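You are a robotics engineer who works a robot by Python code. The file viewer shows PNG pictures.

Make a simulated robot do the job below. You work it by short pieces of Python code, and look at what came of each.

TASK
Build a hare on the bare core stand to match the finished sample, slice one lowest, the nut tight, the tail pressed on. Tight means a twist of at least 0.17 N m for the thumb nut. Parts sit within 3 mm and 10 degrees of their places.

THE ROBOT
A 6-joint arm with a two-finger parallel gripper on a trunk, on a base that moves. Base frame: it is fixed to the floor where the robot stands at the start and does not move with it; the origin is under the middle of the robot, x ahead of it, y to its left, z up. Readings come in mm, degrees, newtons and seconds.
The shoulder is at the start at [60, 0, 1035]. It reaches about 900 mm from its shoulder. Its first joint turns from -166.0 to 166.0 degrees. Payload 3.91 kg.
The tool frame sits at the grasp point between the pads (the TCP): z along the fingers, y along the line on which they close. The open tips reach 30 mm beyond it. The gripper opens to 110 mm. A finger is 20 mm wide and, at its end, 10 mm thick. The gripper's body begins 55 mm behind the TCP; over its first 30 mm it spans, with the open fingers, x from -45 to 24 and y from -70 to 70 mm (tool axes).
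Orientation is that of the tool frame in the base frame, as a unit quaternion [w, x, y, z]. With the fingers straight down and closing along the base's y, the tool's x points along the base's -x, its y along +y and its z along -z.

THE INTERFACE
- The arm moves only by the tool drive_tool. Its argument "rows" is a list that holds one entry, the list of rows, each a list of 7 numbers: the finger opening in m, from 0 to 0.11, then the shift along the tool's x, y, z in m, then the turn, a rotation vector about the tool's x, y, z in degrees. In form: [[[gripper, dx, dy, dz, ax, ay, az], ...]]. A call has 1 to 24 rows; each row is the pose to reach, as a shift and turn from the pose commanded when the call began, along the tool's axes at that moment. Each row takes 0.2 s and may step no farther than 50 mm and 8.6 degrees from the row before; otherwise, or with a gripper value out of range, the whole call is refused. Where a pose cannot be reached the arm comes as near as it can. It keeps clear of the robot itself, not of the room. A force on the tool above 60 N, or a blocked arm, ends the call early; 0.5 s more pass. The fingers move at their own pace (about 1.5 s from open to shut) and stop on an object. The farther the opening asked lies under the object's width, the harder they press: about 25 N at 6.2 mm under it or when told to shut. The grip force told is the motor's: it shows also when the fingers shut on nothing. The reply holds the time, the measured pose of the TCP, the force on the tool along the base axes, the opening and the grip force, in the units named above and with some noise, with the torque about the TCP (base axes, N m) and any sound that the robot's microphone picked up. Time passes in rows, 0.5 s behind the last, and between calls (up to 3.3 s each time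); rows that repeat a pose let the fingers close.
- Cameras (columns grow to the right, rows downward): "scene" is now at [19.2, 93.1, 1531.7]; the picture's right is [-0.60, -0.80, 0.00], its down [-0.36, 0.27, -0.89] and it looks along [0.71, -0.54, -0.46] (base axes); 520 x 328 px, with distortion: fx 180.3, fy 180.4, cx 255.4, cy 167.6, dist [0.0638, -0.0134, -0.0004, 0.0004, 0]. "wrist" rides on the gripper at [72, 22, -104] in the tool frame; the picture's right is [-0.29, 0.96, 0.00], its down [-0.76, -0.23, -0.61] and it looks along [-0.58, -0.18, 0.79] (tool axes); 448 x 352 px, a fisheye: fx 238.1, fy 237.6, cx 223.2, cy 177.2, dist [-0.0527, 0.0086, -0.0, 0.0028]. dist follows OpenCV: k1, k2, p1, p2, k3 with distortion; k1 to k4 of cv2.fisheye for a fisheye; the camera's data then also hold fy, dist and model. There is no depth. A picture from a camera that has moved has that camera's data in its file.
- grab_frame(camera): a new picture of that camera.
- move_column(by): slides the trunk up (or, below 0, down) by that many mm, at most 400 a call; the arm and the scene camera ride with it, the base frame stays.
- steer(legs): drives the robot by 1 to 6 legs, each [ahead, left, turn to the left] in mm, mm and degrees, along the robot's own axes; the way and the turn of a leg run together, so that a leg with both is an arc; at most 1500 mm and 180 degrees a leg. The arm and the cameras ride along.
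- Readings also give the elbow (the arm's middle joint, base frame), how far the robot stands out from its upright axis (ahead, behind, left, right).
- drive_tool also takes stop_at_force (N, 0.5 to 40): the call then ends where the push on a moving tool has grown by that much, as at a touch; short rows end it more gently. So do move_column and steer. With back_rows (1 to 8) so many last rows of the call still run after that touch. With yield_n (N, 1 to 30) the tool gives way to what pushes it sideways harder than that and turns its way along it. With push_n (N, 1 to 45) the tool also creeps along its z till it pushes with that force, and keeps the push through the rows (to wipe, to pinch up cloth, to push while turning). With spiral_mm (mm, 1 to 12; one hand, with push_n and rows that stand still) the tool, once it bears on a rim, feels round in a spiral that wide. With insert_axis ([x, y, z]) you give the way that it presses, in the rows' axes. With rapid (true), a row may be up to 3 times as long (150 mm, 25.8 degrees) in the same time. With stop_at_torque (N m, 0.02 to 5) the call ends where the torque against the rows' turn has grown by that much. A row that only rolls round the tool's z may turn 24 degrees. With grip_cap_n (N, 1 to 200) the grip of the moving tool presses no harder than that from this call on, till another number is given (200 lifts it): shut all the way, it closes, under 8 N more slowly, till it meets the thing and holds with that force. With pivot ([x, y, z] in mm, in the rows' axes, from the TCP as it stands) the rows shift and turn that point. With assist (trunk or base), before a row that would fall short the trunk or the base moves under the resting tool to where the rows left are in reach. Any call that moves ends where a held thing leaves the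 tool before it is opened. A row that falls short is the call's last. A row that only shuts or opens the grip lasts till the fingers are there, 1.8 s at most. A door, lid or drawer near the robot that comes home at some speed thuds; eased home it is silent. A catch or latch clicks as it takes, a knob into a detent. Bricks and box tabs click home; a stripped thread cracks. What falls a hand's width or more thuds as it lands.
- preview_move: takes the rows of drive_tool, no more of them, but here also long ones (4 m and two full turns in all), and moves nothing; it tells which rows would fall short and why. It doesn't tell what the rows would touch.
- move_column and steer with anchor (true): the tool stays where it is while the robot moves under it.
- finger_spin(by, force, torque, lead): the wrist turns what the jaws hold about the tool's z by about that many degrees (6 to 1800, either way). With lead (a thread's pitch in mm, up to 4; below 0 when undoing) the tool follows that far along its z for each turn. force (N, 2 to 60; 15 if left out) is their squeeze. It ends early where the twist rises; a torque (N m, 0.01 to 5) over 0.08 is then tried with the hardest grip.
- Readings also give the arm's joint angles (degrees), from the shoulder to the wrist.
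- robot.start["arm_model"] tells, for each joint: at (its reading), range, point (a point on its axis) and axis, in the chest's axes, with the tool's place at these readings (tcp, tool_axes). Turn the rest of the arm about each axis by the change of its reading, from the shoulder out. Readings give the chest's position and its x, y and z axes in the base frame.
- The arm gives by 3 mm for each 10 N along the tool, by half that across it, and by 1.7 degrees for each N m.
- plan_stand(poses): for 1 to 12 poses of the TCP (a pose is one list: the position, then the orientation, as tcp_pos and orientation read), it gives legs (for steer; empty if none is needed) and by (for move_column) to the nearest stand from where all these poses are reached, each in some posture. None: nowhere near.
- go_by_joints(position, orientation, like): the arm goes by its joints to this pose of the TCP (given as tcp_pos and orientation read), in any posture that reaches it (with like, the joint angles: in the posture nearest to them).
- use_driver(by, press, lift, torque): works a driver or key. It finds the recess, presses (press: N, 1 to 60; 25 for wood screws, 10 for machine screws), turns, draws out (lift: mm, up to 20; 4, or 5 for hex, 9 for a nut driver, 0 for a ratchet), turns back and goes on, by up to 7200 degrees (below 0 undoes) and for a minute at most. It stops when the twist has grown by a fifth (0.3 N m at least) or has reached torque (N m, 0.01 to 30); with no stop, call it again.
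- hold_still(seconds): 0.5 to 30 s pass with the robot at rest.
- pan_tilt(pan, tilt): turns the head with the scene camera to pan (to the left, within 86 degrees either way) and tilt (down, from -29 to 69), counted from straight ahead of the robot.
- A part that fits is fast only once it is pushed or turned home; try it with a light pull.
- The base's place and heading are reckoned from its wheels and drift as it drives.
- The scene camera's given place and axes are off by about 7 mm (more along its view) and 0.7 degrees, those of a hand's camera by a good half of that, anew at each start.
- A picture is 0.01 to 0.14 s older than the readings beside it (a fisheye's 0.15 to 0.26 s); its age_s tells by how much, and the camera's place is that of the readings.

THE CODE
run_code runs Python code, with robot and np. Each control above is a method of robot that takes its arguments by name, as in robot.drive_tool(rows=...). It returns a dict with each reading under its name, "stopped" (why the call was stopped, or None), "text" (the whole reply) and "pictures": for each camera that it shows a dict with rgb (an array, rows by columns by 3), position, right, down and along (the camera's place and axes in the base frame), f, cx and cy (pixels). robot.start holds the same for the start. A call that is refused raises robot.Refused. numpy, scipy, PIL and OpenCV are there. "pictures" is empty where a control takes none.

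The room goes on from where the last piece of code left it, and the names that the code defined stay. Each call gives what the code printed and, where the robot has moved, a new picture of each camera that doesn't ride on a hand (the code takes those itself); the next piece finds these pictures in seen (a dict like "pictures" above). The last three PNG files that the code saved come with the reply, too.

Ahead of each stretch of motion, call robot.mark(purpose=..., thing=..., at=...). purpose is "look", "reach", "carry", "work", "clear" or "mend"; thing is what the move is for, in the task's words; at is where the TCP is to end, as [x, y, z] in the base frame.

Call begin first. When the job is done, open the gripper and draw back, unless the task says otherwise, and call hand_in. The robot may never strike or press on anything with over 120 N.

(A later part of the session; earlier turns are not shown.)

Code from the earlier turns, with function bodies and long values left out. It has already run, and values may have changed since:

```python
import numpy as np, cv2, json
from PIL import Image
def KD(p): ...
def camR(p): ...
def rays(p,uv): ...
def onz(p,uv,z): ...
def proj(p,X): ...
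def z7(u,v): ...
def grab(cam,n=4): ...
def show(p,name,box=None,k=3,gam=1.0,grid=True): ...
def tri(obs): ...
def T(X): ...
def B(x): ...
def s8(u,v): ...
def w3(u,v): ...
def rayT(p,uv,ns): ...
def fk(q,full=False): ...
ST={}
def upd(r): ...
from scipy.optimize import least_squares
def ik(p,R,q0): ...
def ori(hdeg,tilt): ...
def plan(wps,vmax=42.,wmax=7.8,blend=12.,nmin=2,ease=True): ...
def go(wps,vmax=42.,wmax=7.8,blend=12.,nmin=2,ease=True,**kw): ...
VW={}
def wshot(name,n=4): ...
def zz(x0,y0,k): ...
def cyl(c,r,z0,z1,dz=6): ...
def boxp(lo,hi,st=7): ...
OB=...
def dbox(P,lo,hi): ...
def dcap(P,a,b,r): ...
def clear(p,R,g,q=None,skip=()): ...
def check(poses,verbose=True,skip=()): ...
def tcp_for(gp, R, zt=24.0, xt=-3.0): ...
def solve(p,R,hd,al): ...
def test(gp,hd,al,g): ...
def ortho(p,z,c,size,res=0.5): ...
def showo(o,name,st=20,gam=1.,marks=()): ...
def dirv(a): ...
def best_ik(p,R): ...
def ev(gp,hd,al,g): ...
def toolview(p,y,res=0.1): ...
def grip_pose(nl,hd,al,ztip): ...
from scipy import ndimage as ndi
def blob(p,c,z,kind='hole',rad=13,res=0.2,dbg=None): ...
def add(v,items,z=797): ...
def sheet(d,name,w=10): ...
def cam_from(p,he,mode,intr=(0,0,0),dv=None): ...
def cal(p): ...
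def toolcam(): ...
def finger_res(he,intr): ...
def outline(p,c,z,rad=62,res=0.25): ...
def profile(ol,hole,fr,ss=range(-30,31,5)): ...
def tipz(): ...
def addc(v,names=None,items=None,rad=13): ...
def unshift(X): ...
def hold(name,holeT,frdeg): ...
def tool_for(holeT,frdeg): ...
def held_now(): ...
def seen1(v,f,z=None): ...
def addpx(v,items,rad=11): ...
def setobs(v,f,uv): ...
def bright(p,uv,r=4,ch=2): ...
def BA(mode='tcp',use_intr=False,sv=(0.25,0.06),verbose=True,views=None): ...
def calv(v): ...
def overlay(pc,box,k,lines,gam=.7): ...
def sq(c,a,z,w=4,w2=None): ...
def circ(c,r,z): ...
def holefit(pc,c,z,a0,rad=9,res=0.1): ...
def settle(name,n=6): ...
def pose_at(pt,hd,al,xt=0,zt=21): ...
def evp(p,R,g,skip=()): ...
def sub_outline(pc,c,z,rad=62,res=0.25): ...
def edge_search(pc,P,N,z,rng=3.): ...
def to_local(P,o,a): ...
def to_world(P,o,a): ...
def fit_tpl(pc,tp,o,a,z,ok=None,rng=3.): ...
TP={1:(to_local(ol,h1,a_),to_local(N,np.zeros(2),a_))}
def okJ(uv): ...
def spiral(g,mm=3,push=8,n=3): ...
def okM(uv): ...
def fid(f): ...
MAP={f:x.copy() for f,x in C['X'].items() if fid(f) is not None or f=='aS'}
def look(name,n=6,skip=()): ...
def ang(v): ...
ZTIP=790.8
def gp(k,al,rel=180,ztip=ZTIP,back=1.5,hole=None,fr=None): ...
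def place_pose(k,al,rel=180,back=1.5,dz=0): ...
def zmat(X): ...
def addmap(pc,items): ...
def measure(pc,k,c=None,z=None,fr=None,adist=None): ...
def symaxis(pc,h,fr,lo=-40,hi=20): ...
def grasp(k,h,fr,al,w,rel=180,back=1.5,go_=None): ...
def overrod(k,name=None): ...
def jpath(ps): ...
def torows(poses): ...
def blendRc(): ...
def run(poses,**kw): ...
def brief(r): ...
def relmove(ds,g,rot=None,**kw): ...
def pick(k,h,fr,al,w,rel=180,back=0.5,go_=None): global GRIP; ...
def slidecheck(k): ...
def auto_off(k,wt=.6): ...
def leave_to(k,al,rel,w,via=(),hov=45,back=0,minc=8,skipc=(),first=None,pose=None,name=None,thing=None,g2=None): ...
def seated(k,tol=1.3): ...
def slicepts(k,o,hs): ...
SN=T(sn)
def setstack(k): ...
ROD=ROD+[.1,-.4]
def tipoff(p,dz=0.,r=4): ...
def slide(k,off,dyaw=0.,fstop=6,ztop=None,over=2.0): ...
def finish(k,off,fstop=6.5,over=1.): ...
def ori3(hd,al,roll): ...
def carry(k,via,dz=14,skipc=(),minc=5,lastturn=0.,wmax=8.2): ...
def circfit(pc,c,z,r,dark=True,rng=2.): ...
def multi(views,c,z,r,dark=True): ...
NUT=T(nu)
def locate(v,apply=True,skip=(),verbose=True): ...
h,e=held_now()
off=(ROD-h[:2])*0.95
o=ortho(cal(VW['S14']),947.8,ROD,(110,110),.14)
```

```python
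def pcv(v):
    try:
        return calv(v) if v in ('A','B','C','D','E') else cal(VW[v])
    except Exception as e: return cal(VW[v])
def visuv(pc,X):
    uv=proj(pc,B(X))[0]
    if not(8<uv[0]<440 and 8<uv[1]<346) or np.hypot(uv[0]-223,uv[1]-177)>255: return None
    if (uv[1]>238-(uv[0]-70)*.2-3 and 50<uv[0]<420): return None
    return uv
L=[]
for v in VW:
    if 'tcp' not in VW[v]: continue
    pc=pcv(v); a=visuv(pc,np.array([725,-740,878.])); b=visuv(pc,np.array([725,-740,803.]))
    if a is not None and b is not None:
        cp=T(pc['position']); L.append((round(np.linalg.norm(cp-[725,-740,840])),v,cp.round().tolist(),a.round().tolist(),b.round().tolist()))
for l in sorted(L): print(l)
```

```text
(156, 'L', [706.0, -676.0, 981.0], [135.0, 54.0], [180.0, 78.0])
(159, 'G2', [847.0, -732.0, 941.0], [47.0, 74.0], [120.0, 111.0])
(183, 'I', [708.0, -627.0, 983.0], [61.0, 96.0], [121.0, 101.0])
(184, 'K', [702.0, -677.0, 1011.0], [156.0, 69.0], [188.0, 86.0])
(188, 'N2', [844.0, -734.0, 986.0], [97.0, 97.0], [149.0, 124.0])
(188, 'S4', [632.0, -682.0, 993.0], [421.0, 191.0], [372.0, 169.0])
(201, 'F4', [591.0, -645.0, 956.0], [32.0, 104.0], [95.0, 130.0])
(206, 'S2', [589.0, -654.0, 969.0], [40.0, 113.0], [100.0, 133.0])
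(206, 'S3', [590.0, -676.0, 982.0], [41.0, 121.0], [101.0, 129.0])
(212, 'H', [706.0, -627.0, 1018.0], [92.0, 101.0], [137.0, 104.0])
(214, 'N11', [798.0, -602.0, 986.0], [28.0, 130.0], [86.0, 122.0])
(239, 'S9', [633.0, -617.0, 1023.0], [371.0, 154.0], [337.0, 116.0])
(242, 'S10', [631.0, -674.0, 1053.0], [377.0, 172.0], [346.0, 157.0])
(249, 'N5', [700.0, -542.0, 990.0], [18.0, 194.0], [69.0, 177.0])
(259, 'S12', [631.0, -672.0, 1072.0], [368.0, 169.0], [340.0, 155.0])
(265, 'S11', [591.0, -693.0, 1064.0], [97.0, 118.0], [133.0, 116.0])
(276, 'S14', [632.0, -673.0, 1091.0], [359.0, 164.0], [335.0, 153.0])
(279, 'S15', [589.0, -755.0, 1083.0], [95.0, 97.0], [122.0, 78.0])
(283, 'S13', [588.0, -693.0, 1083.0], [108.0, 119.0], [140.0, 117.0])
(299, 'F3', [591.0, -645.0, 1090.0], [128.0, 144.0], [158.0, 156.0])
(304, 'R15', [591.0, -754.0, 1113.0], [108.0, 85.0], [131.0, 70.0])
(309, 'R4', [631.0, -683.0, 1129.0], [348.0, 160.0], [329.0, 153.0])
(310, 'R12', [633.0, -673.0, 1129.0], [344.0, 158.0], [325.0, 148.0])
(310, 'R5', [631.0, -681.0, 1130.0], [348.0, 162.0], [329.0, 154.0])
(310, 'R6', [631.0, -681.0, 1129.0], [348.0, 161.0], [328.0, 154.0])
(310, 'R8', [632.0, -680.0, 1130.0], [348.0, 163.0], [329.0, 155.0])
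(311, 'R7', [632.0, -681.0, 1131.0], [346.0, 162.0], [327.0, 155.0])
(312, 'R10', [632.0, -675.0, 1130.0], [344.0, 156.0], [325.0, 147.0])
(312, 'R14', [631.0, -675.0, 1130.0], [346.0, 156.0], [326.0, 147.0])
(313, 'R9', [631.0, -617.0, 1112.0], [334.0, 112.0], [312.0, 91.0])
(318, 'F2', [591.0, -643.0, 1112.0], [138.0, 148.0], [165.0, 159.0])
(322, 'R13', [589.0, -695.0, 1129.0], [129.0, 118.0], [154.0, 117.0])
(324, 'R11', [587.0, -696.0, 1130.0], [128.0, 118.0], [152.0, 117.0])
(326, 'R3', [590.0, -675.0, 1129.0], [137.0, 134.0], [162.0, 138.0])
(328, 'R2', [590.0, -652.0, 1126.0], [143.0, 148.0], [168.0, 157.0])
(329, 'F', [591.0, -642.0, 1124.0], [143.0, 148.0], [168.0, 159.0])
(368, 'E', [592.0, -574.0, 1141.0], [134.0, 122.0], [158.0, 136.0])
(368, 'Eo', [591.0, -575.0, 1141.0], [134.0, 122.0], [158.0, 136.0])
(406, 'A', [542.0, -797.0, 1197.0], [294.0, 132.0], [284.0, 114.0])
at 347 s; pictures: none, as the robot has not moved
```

```python
def crop_at(v,pts,pad=14,size=480,gam=.7,lines=()):
    pc=pcv(v); uv=proj(pc,B(np.array(pts,float))); c=(uv.min(0)+uv.max(0))/2; s=int((uv.max(0)-uv.min(0)).max()/2+pad)
    x0=int(np.clip(c[0]-s,0,448-2*s)); y0=int(np.clip(c[1]-s,0,352-2*s)); k=size/(2*s)
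    im=cv2.resize(np.clip(pc['rgb'],0,255).astype(np.float32)[y0:y0+2*s,x0:x0+2*s],(size,size),interpolation=cv2.INTER_CUBIC)
    im=(255*np.clip(im/255,0,1)**gam).astype(np.uint8).copy()
    for Ln in lines:
        Ln=np.atleast_2d(np.array(Ln,float))
        u=(proj(pc,B(Ln))-[x0,y0]+.5)*k-.5
        if len(Ln)==1: cv2.drawMarker(im,tuple(int(round(x)) for x in u[0]),(0,255,0),cv2.MARKER_CROSS,9,1)
        else: cv2.polylines(im,[np.round(u*16).astype(np.int32)],False,(0,255,0),1,cv2.LINE_AA,4)
    cv2.putText(im,'%s x0=%d y0=%d k=%.2f'%(v,x0,y0,k),(4,14),0,.45,(255,255,0),1)
    return im
def sheet(ims,name,nc=3):
    while len(ims)%nc: ims=ims+[np.zeros_like(ims[0])]
    Image.fromarray(np.vstack([np.hstack(ims[i:i+nc]) for i in range(0,len(ims),nc)])).save(name)
EP=[[725,-760,880],[725,-720,880],[725,-760,800],[725,-720,800]]
sheet([crop_at(v,EP,size=520) for v in ['L','G2','I','K','N2','S4']],'a.png')
sheet([crop_at(v,EP,size=520) for v in ['F4','S3','H','N11','S9','N5']],'b.png')
```

```text
at 347 s; pictures: a.png, b.png
```

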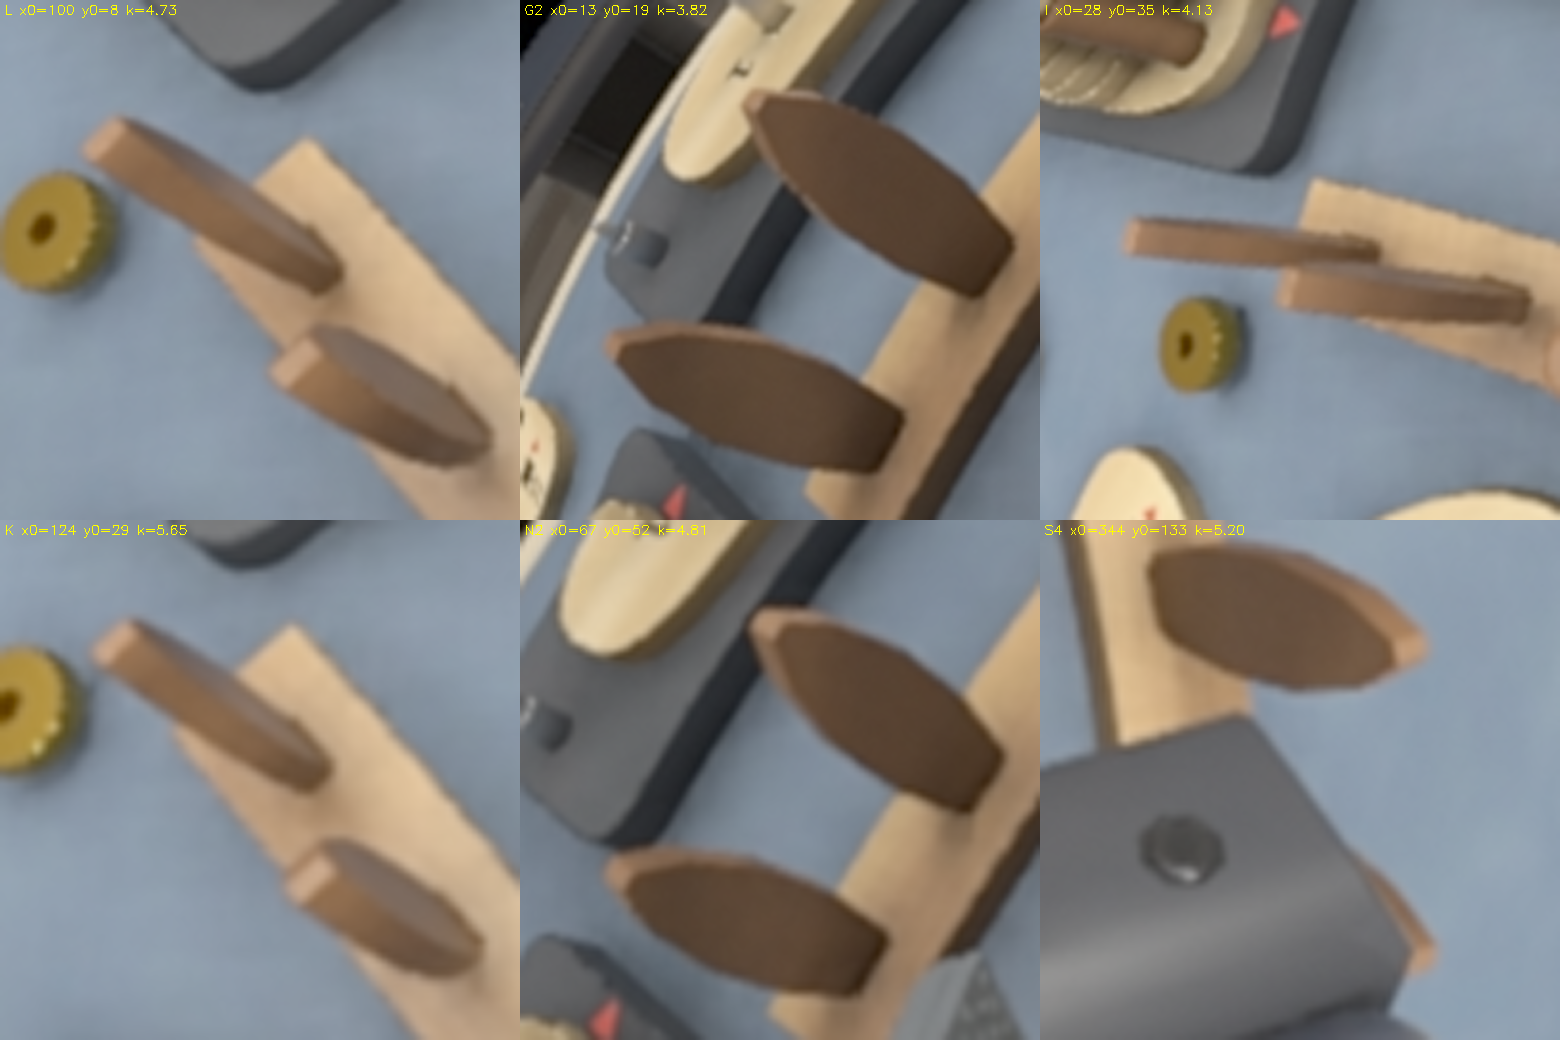

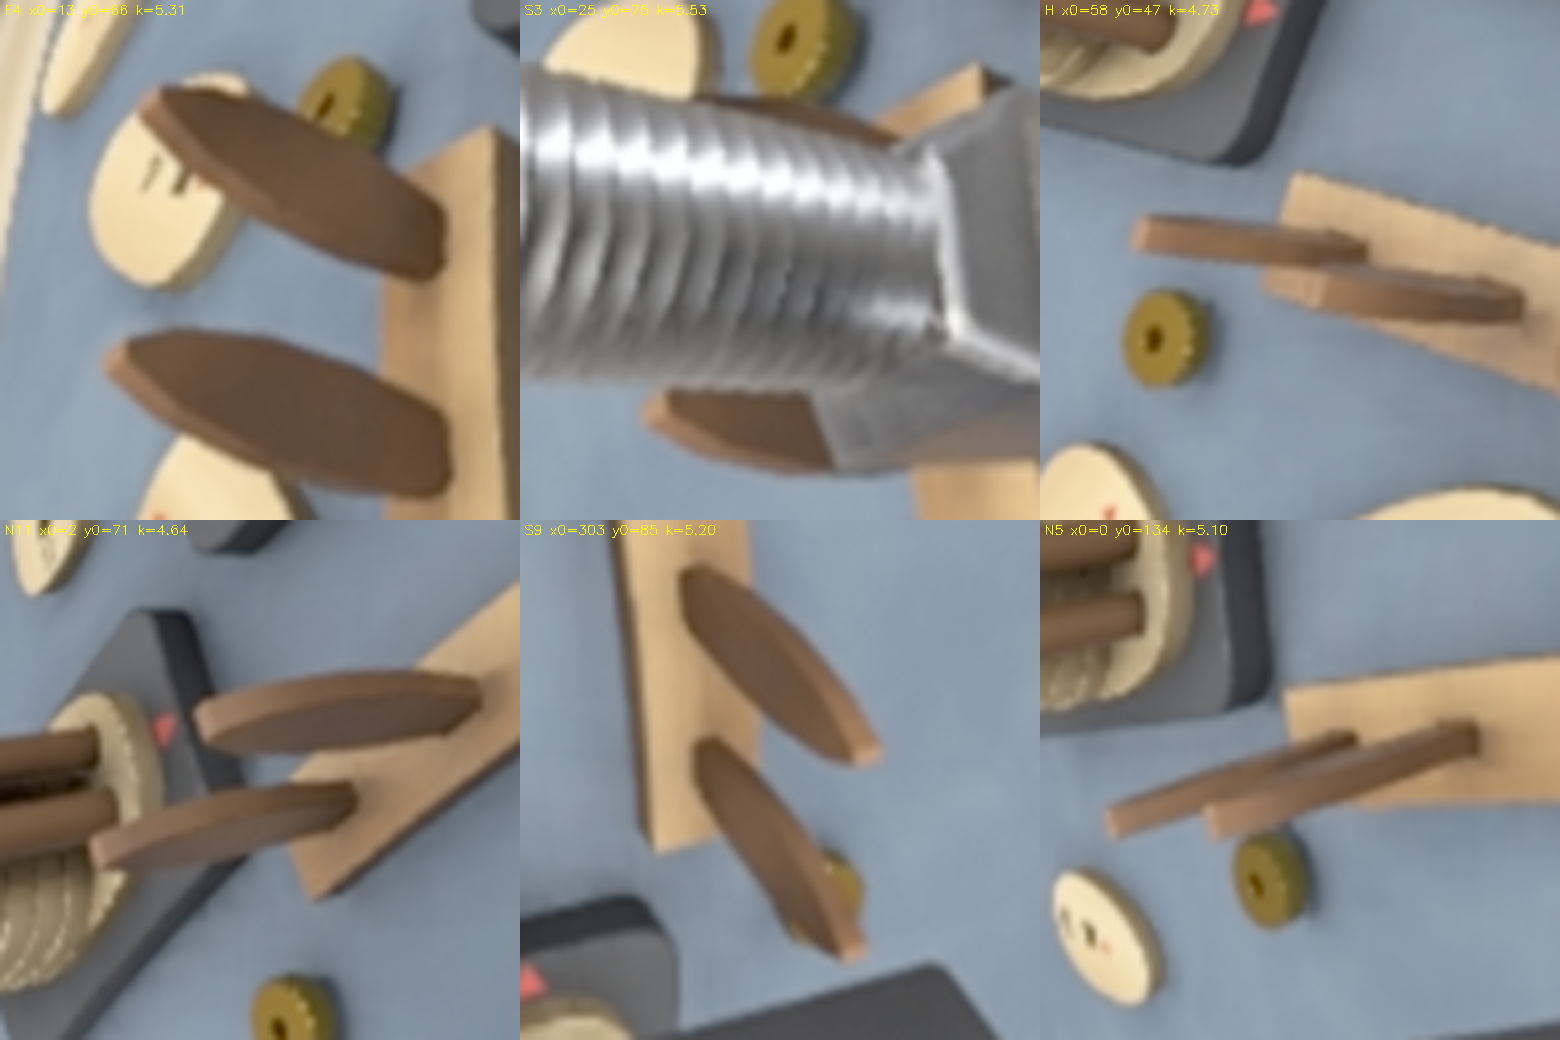

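```python
obsB=[('L',(121.7,36.7)),('K',(144.2,50.3)),('G2',(37.6,108.6)),('N2',(86.9,124.7)),('F4',(41.3,85.1)),('S4',(417.2,216.5))]
obsA=[('L',(162.3,84.0)),('K',(178.7,92.2)),('G2',(74.5,44.9)),('N2',(117.4,72.7)),('F4',(34.5,132.9)),('S4',(415.2,157.5))]
for o in (obsA,obsB):
    X,res=tri([(pcv(v),uv) for v,uv in o]); print(T(X),res)
def vplane(pc,c,hd,size,res=.15):
    """view on a vertical plane through c (T), horizontal axis along heading hd"""
    W=int(size[0]/res); H=int(size[1]/res); s=(np.arange(W)-(W-1)/2)*res; z=-(np.arange(H)-(H-1)/2)*res
    S,Z=np.meshgrid(s,z); X=np.array(c,float)+S[...,None]*dirv(hd)+Z[...,None]*np.array([0,0,1.])
    uv=proj(pc,B(X.reshape(-1,3))).reshape(H,W,2).astype(np.float32)
    im=cv2.remap(pc['rgb'].astype(np.float32),uv[...,0],uv[...,1],cv2.INTER_CUBIC)
    im=(255*np.clip(im/255,0,1)**.7).astype(np.uint8).copy()
    for v in np.arange(np.ceil((c[2]+z[-1])/10)*10,c[2]+z[0],10):
        y=int(round((c[2]+z[0]-v)/res)); cv2.line(im,(0,y),(8,y),(255,255,0),1); cv2.putText(im,'%d'%v,(10,y+4),0,.38,(255,255,0),1)
    for v in np.arange(np.ceil(s[0]/10)*10,s[-1],10):
        x_=int(round((v-s[0])/res)); cv2.line(im,(x_,0),(x_,8),(255,255,0),1); cv2.putText(im,'%d'%v,(x_-8,20),0,.38,(255,255,0),1)
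    return im
sheet([vplane(pcv('G2'),[728.3,-740,838],89,(80,95)),vplane(pcv('F4'),[722,-740,838],89,(80,95)),vplane(pcv('N2'),[728.3,-740,838],89,(80,95))],'a.png')
```

```text
[ 725.16 -719.4   873.08] [0.8, 1.0, 0.7, 0.7, 0.5, 0.7]
[ 724.59 -759.36  872.79] [0.5, 1.2, 0.3, 0.5, 0.7, 0.7]
at 347 s; pictures: a.png
```

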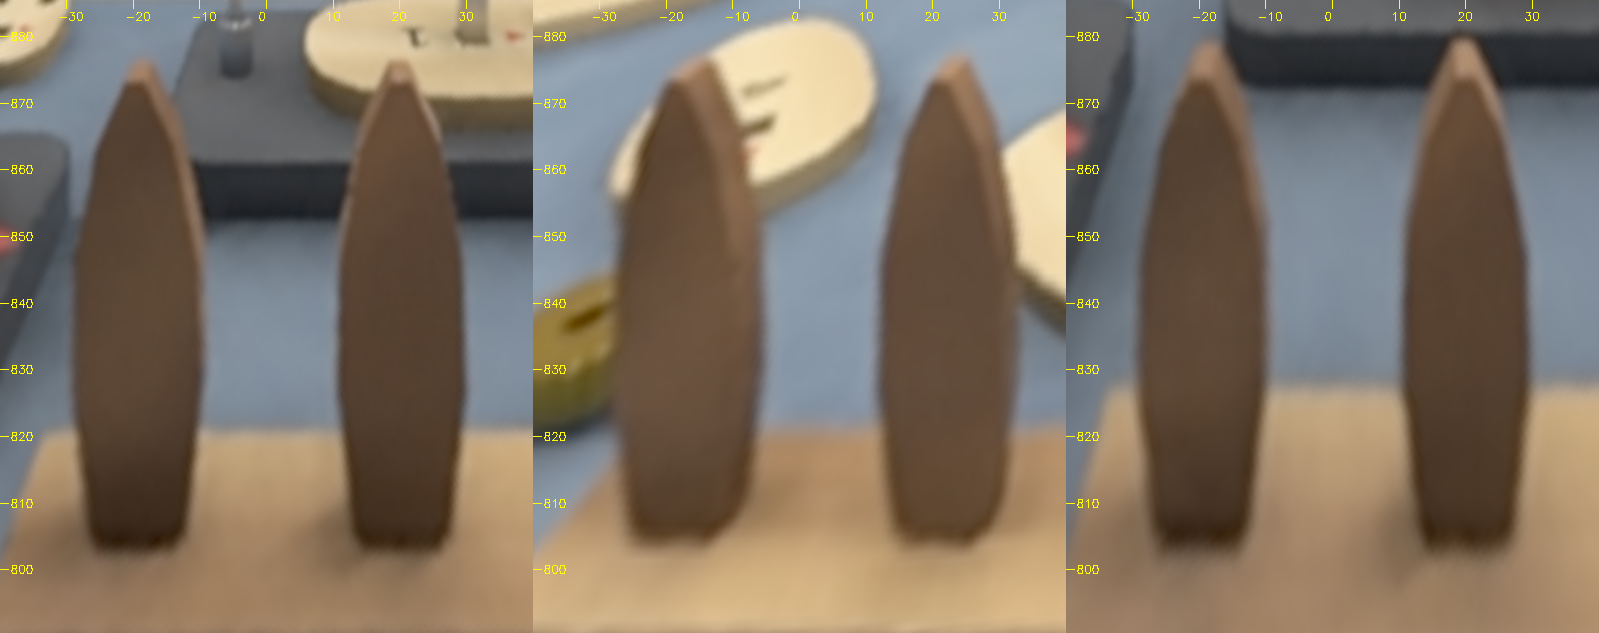

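```python
EAR={'A':np.array([725.2,-719.4]),'B':np.array([724.6,-759.4])}
EZ=np.array([0,8,20,32,44,56,62,68.5]); EW=np.array([7.3,8.4,9.7,9.8,9.2,7.2,5.2,1.8])
def earpts(c,z0,hd=89.2):
    P=[]
    for z in np.arange(0,68.6,3.425):
        w=np.interp(z,EZ,EW)
        for s in np.linspace(-w,w,5):
            for t in(-3,3): P.append(np.array([c[0],c[1],z0+z])+dirv(hd)*s+dirv(hd+90)*t)
    return np.array(P)
OB['rack']=np.array([[n_,l_,z_] for n_ in np.linspace(708,741,6) for l_ in np.linspace(-779,-619,28) for z_ in(791,803)])
OB['earA']=earpts(EAR['A'],804.5); OB['earB']=earpts(EAR['B'],804.5)
for hd in (155,160,163,165,168,172):
    R=ori(hd,0); p=B([757.55,-808.33,ZTIP+1.5+30]); print(hd,evp(p,R,36))
Rn=ori(164,0); ph=B([757.55,-808.33,ZTIP+1.5+30+35])
p0=ST['p'].copy(); R0=ST['Rc'].copy()
wps=[(p0+[0,0,42],R0,52),(B([680,-720,1035]),ori(215,0),45),(B([752,-785,985]),ori(168,0),40),(ph+[0,0,40],Rn,38),(ph,Rn,38)]
ps=plan(wps,vmax=42,wmax=8.2,blend=9); check(ps); print(ST['mn']); print([T(x[0]).round().astype(int).tolist() for x in ps])
```

```text
155 (array([10., 49., 89.,  0., 42., 13.]), {'sample': (8, 'body'), 'rack': (17, 'fing'), 'earB': (23, 'body')})
160 (array([10., 49., 89.,  0., 42.,  8.]), {'sample': (14, 'body'), 'rack': (16, 'fing'), 'earA': (34, 'body'), 'earB': (21, 'body')})
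163 (array([10., 49., 89.,  0., 42.,  5.]), {'sample': (17, 'body'), 'rack': (14, 'fing'), 'earA': (30, 'body'), 'earB': (19, 'body')})
165 (array([10., 49., 89.,  0., 42.,  3.]), {'sample': (20, 'body'), 'rack': (14, 'fing'), 'earA': (27, 'body'), 'earB': (18, 'body')})
168 (array([10., 49., 89.,  0., 42.,  0.]), {'sample': (17, 'cam'), 'rack': (12, 'fing'), 'earA': (24, 'body'), 'earB': (16, 'body')})
172 (array([10., 49., 89.,  0., 42., -4.]), {'sample': (12, 'cam'), 'rack': (10, 'fing'), 'earA': (19, 'body'), 'earB': (13, 'body')})
rows 19 ok True q end [10.21 44.74 88.68  0.06 46.58  4.05] max step [1.53 4.42 2.99 0.08 5.31 7.02] clear {'rod': (15, 'fing'), 'sample': (19, 'body'), 'rack': (28, 'fing'), 'stack': (8, 'fing'), 'earA': (48, 'body'), 'earB': (28, 'fing')}
{'rod': (15, 'fing'), 'sample': (19, 'body'), 'rack': (28, 'fing'), 'table': (111, 'body'), 'trays': (216, 'body'), 'wall': (389, 'body'), 'stack': (8, 'fing'), 'earA': (48, 'body'), 'earB': (28, 'fing')}
[[610, -688, 997], [614, -690, 1022], [624, -694, 1024], [634, -699, 1026], [644, -703, 1028], [654, -708, 1030], [664, -713, 1032], [674, -717, 1034], [685, -724, 1032], [696, -735, 1024], [708, -745, 1015], [720, -756, 1007], [732, -767, 999], [744, -778, 991], [753, -788, 973], [755, -798, 935], [757, -807, 897], [758, -808, 869], [758, -808, 857]]
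at 347 s; pictures: none, as the robot has not moved
```

```python
pc=leave_to(16,0,0,23.6,via=[(B([680,-720,1035]),ori(215,0)),(B([752,-787,985]),ori(168,0)),(ph+[0,0,62],Rn)],hov=35,pose=(ph,Rn),name='Nn',thing='thumb nut',g2=38,first=[0,0,42],skipc=('stack',))
if pc is not None:
    print(T(ST['p']))
    Y=circfit(pc,NUT,NUT[2],3.4,True); print(Y)
    showo(ortho(pc,803.95,NUT[:2],(60,60),.08),'b.png',10,marks=[circ(Y[0][:2],11.8,804)[:,:2],circ(Y[0][:2],3.4,804)[:,:2]])
```

```text
rows 40 ok True q end [10.21 44.74 88.68  0.06 46.58  4.05] max step [0.8  2.19 1.53 0.04 2.69 3.52] clear {'rod': (19, 'fing'), 'sample': (19, 'body'), 'rack': (28, 'fing'), 'stack': (3, 'fing'), 'earA': (48, 'body'), 'earB': (28, 'fing')}
21 [[610, -688, 980], [610, -688, 981], [610, -688, 997], [614, -690, 1022], [624, -694, 1024], [634, -699, 1026], [644, -703, 1028], [654, -708, 1030], [664, -713, 1032], [674, -717, 1034], [685, -724, 1032], [696, -735, 1024], [708, -746, 1015], [720, -757, 1007], [732, -768, 999], [744, -779, 991], [753, -791, 973], [756, -803, 936], [758, -808, 897], [758, -808, 869], [758, -808, 857]]
t 352.1 T [ 759.1  -809.87  853.8 ] F [1.15 0.35 0.6 ] M [0.02 0.03 0.02] open 38.2 grip 0.1 stop  []
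   dR [ 0.15  0.06 -0.1 ]
locate Nn ['aS'] rms 0.05 shift [ 0.56 -0.15 -0.04] sd [0.31 0.34 0.78]
[ 759.43 -809.65  854.16]
(array([ 757.22, -807.93,  803.95]), np.float64(3.305588094755156), np.float64(0.094411905244844), np.float64(0.7777777777777778))
Traceback (most recent call last):
  File "code119", line 5, in <module>
    showo(ortho(pc,803.95,NUT[:2],(60,60),.08),'b.png',10,marks=[circ(Y[0][:2],11.8,804)[:,:2],circ(Y[0][:2],3.4,804)[:,:2]])
                                                                 ~~~~~~~~~~~~~~~~~~~~~~~^^^^^^
TypeError: list indices must be integers or slices, not tuple
at 353 s; pictures: scene, a.png
```

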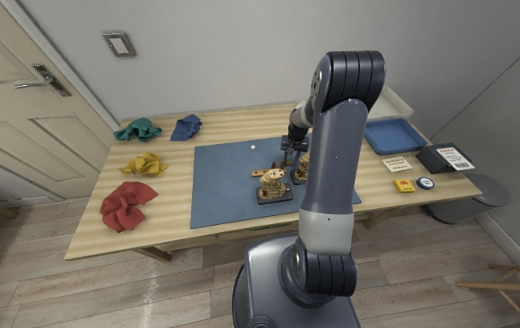

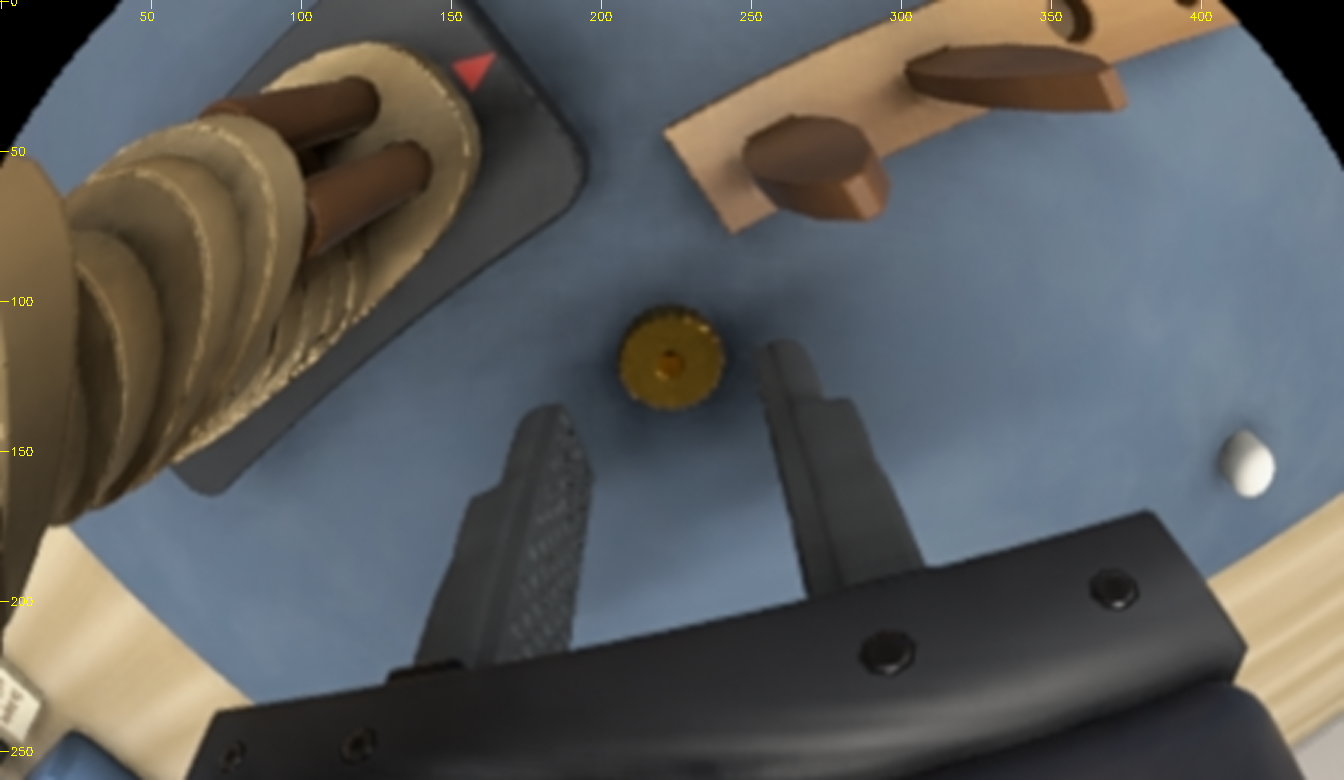

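```python
pc=cal(VW['Nn'])
show(VW['Nn'],'a.png',(198,92,250,146),16,.6)
showo(ortho(pc,803.95,NUT[:2],(50,50),.07),'b.png',10,gam=.6,marks=[np.array(circ(Y[0][:2],11.8,804))[:,:2],np.array(circ(Y[0][:2],3.4,804))[:,:2]])
L=[]
for v in VW:
    if 'tcp' not in VW[v]: continue
    p_=pcv(v); a=visuv(p_,np.array([SN[0],SN[1],968.]))
    if a is not None:
        cp=T(p_['position']); L.append((round(np.linalg.norm(cp-[SN[0],SN[1],968])),v,cp.round().tolist(),a.round().tolist()))
L.sort(); print(L)
sheet([crop_at(l[1],[[SN[0],SN[1],955],[SN[0],SN[1]-24,1000],[SN[0],SN[1]+15,972]],size=500) for l in L[:6]],'c.png')
```

```text
[(272, 'A', [542.0, -797.0, 1197.0], [206.0, 155.0]), (273, 'F2', [591.0, -643.0, 1112.0], [131.0, 14.0]), (274, 'R2', [590.0, -652.0, 1126.0], [134.0, 18.0]), (280, 'F', [591.0, -642.0, 1124.0], [137.0, 19.0]), (343, 'Eo', [591.0, -575.0, 1141.0], [119.0, 15.0]), (344, 'E', [592.0, -574.0, 1141.0], [120.0, 15.0])]
at 353 s; pictures: a.png, b.png, c.png
```

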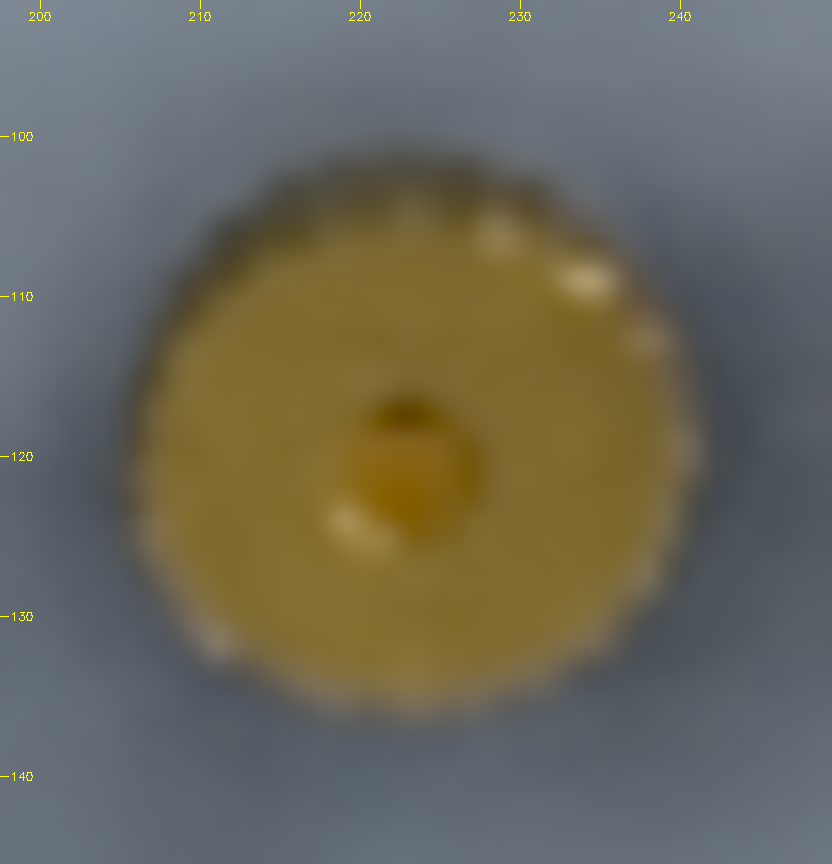

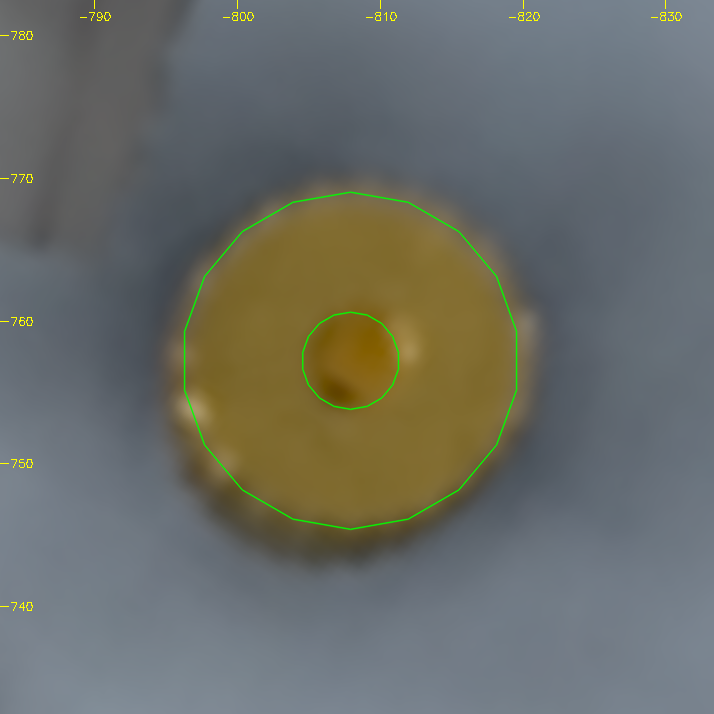

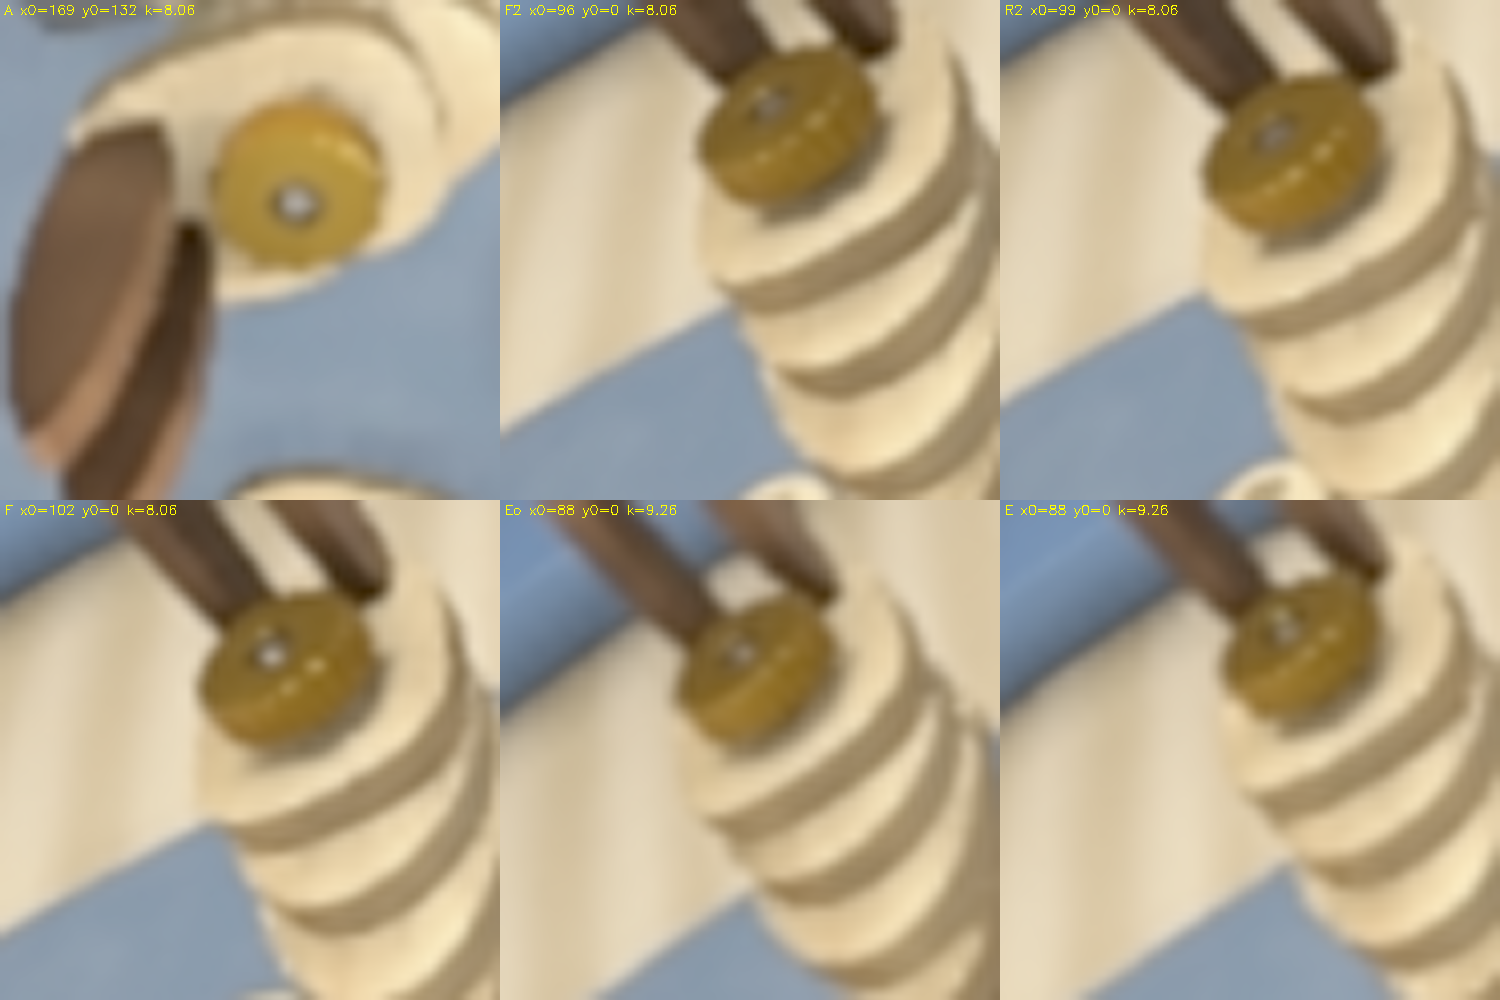

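```python
def yellowmask(pc,c,z,half=18,res=.1):
    im,n_,l_=ortho(pc,z,c,(2*half,2*half),res); im=ndi.gaussian_filter(im,(2,2,0))
    y=(im[...,0]-im[...,2])/(im.sum(-1)/3+5); return y,n_,l_,im
def nutfit(pc,c,z,sel=None,r0=12.6):
    y,n_,l_,im=yellowmask(pc,c,z); P=[];A=[]
    for a in range(0,360,6):
        if sel is not None and not sel(a): continue
        ss=np.arange(9.5,16,.05); Q=np.array(c[:2])+np.outer(ss,dirv(a)[:2])
        g=ndi.map_coordinates(y,[(n_[0]-Q[:,0])/.1,(l_[0]-Q[:,1])/.1],order=1); th=(g[:10].mean()+g[-10:].mean())/2
        i=np.argmax(g<th); P.append(Q[i]); A.append(a)
    P=np.array(P); o=least_squares(lambda x:np.linalg.norm(P-x[:2],axis=1)-x[2],[c[0],c[1],r0],loss='soft_l1',f_scale=.2)
    return o.x,np.median(abs(o.fun)),P
cp=T(pc['position']); ac=np.degrees(np.arctan2(cp[1]-NUT[1],cp[0]-NUT[0])); print(cp,ac)
xn,rs,P=nutfit(pc,NUT,803.95,sel=lambda a:abs((a-ac+180)%360-180)>75); print(xn,rs)
```

```text
[ 700.17 -771.43  957.36] 147.19094374045437
[ 757.04 -808.16   12.22] 0.03189153897711883
at 353 s; pictures: none, as the robot has not moved
```

```python
NC=np.array([757.2,-808.1]); Rg=ori(164,0); pg=B([NC[0],NC[1],824.7])
ps=plan([(pg+[0,0,12],Rg,37),(pg,Rg,37)],vmax=14,blend=3)+[(pg,Rg,15)]*2
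ok=check(ps); print(ST['mn'])
if ok and min(v[0] for k,v in ST['mn'].items() if k!='table')>=8:
    robot.mark(purpose='reach',thing='thumb nut',at=pg.tolist())
    run(ps); GRIP=15
    pc=look('Gn',skip=('nut',))
    cp=T(pc['position']); ac=np.degrees(np.arctan2(cp[1]-NUT[1],cp[0]-NUT[0]))
    Y=circfit(pc,NUT,NUT[2],3.4,True); print(Y,T(ST['p']),tipz())
    show(VW['Gn'],'a.png',(170,90,290,200),8,.7)
    showo(ortho(pc,803.95,NUT[:2],(50,50),.07),'b.png',10,gam=.6,marks=[np.array(circ(T(ST['p'])[:2],12.1,804))[:,:2],np.array(circ(T(ST['p'])[:2],3.4,804))[:,:2]])
```

```text
rows 7 ok True q end [10.08 48.6  88.92  0.04 42.44  4.19] max step [0.09 0.97 0.35 0.12 1.28 0.12] clear {'sample': (18, 'body'), 'rack': (14, 'fing'), 'stack': (59, 'cam'), 'earA': (29, 'body'), 'earB': (19, 'body')}
{'rod': (86, 'cam'), 'sample': (18, 'body'), 'rack': (14, 'fing'), 'table': (79, 'body'), 'trays': (209, 'body'), 'wall': (387, 'body'), 'stack': (59, 'cam'), 'earA': (29, 'body'), 'earB': (19, 'body')}
t 354.5 T [ 755.2  -808.77  826.7 ] F [-0.06 -0.67 -0.2 ] M [ 0.01  0.   -0.01] open 23.7 grip 21.2 stop  ['mean force: [0.32, 0.2, -0.23]']
   dR [ 0.16 -0.2   0.01]
locate Gn ['aS'] rms 0.06 shift [ 0.9  -0.12 -0.1 ] sd [0.26 0.34 0.77]
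(array([ 759.85, -809.62,  803.95]), np.float64(2.949288490853431), np.float64(0.20612923980790887), np.float64(0.9166666666666666)) [ 756.1  -808.89  826.6 ] 796.5296961232909
at 355 s; pictures: scene, a.png, b.png
```

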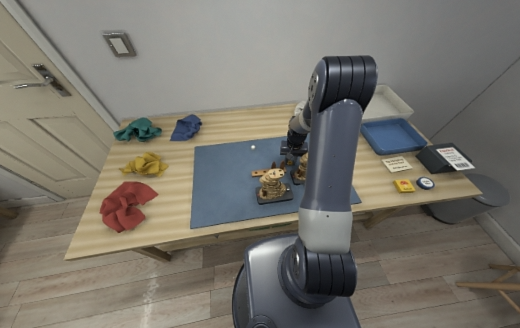

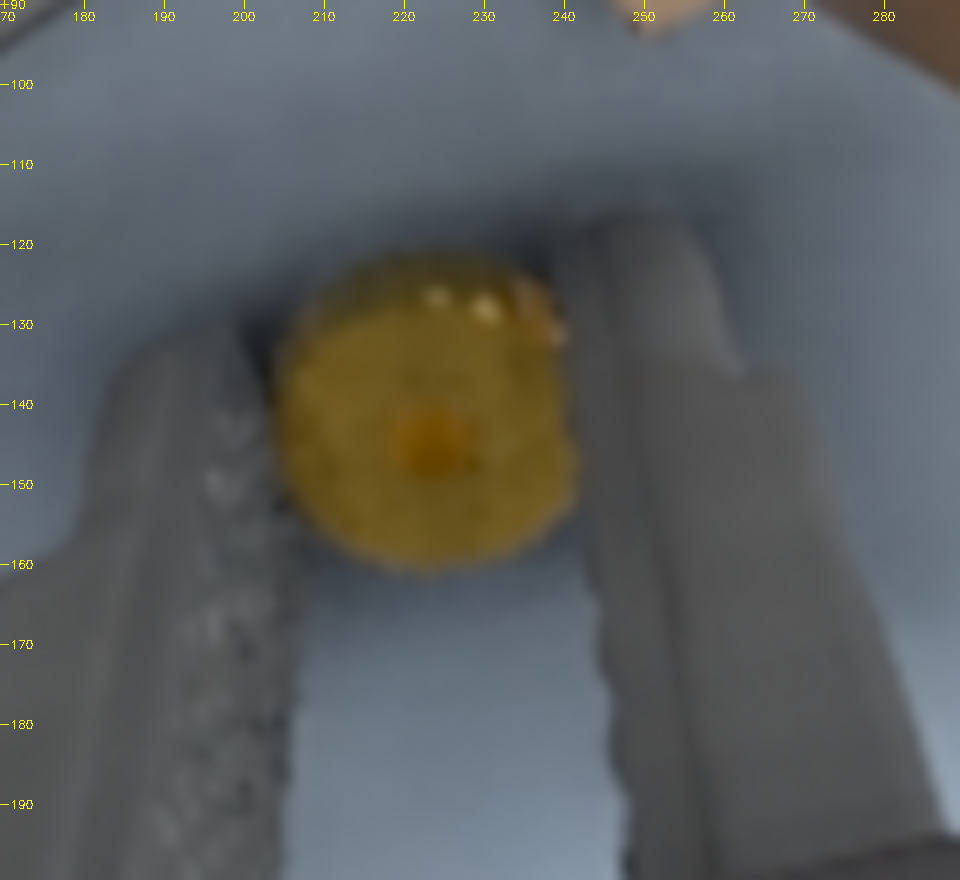

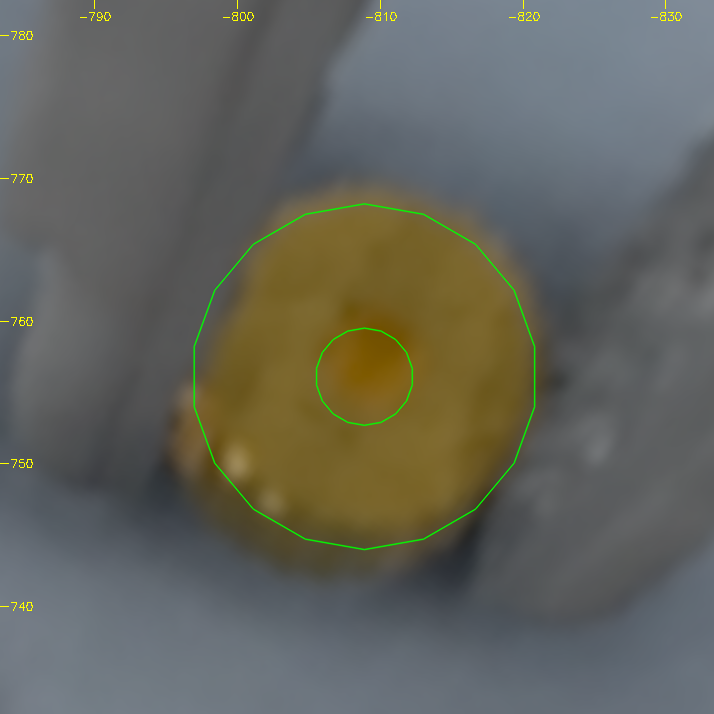

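```python
pc=cal(VW['Gn']); cp=T(pc['position']); ac=np.degrees(np.arctan2(cp[1]-NUT[1],cp[0]-NUT[0]))
for z in (802.,804.,806.):
    c0=np.array([757.3,-809.2])+(cp[:2]-np.array([757.3,-809.2]))*(z-804)/(cp[2]-804)
    sel=lambda a: (a<=20 or a>=255) or 215<a<235 and False
    xn,rs,P=nutfit(pc,c0,z,sel=lambda a:(a<=24 or a>=282))
    xt=ST['R'].T@(B([xn[0],xn[1],z])-ST['p']); print(z,xn,rs,xt)
    # with fixed radius
    o=least_squares(lambda x:np.linalg.norm(P-x[:2],axis=1)-12.22,xn[:2],loss='soft_l1',f_scale=.2); print('   fixed r',o.x,ST['R'].T@(B([*o.x,z])-ST['p']))
# where do the ear tips and the rack show in both views
for v in('Nn','Gn'):
    pass
ln=[earpts(EAR['A'],804.5)[-10:][[0,1,9,8,0]],earpts(EAR['B'],804.5)[-10:][[0,1,9,8,0]],circ([726,-679.44],6.55,802.7)]
Image.fromarray(np.vstack([overlay(cal(VW[v]),(130,0,400,100),6,ln+[[MAP['aS']]]) for v in('Nn','Gn')])).save('a.png')
```

```text
802.0 [ 757.79 -809.71   12.35] 0.08995844232294115 [-1.77 -0.41 24.61]
   fixed r [ 757.92 -809.77] [-1.92 -0.44 24.61]
804.0 [ 756.85 -809.13   12.14] 0.10353197501632216 [-0.72 -0.1  22.6 ]
   fixed r [ 756.76 -809.08] [-0.62 -0.09 22.6 ]
806.0 [ 755.96 -808.55   11.89] 0.08271626290975753 [ 0.29  0.21 20.6 ]
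   fixed r [ 755.62 -808.4 ] [ 0.66  0.27 20.6 ]
at 355 s; pictures: a.png
```

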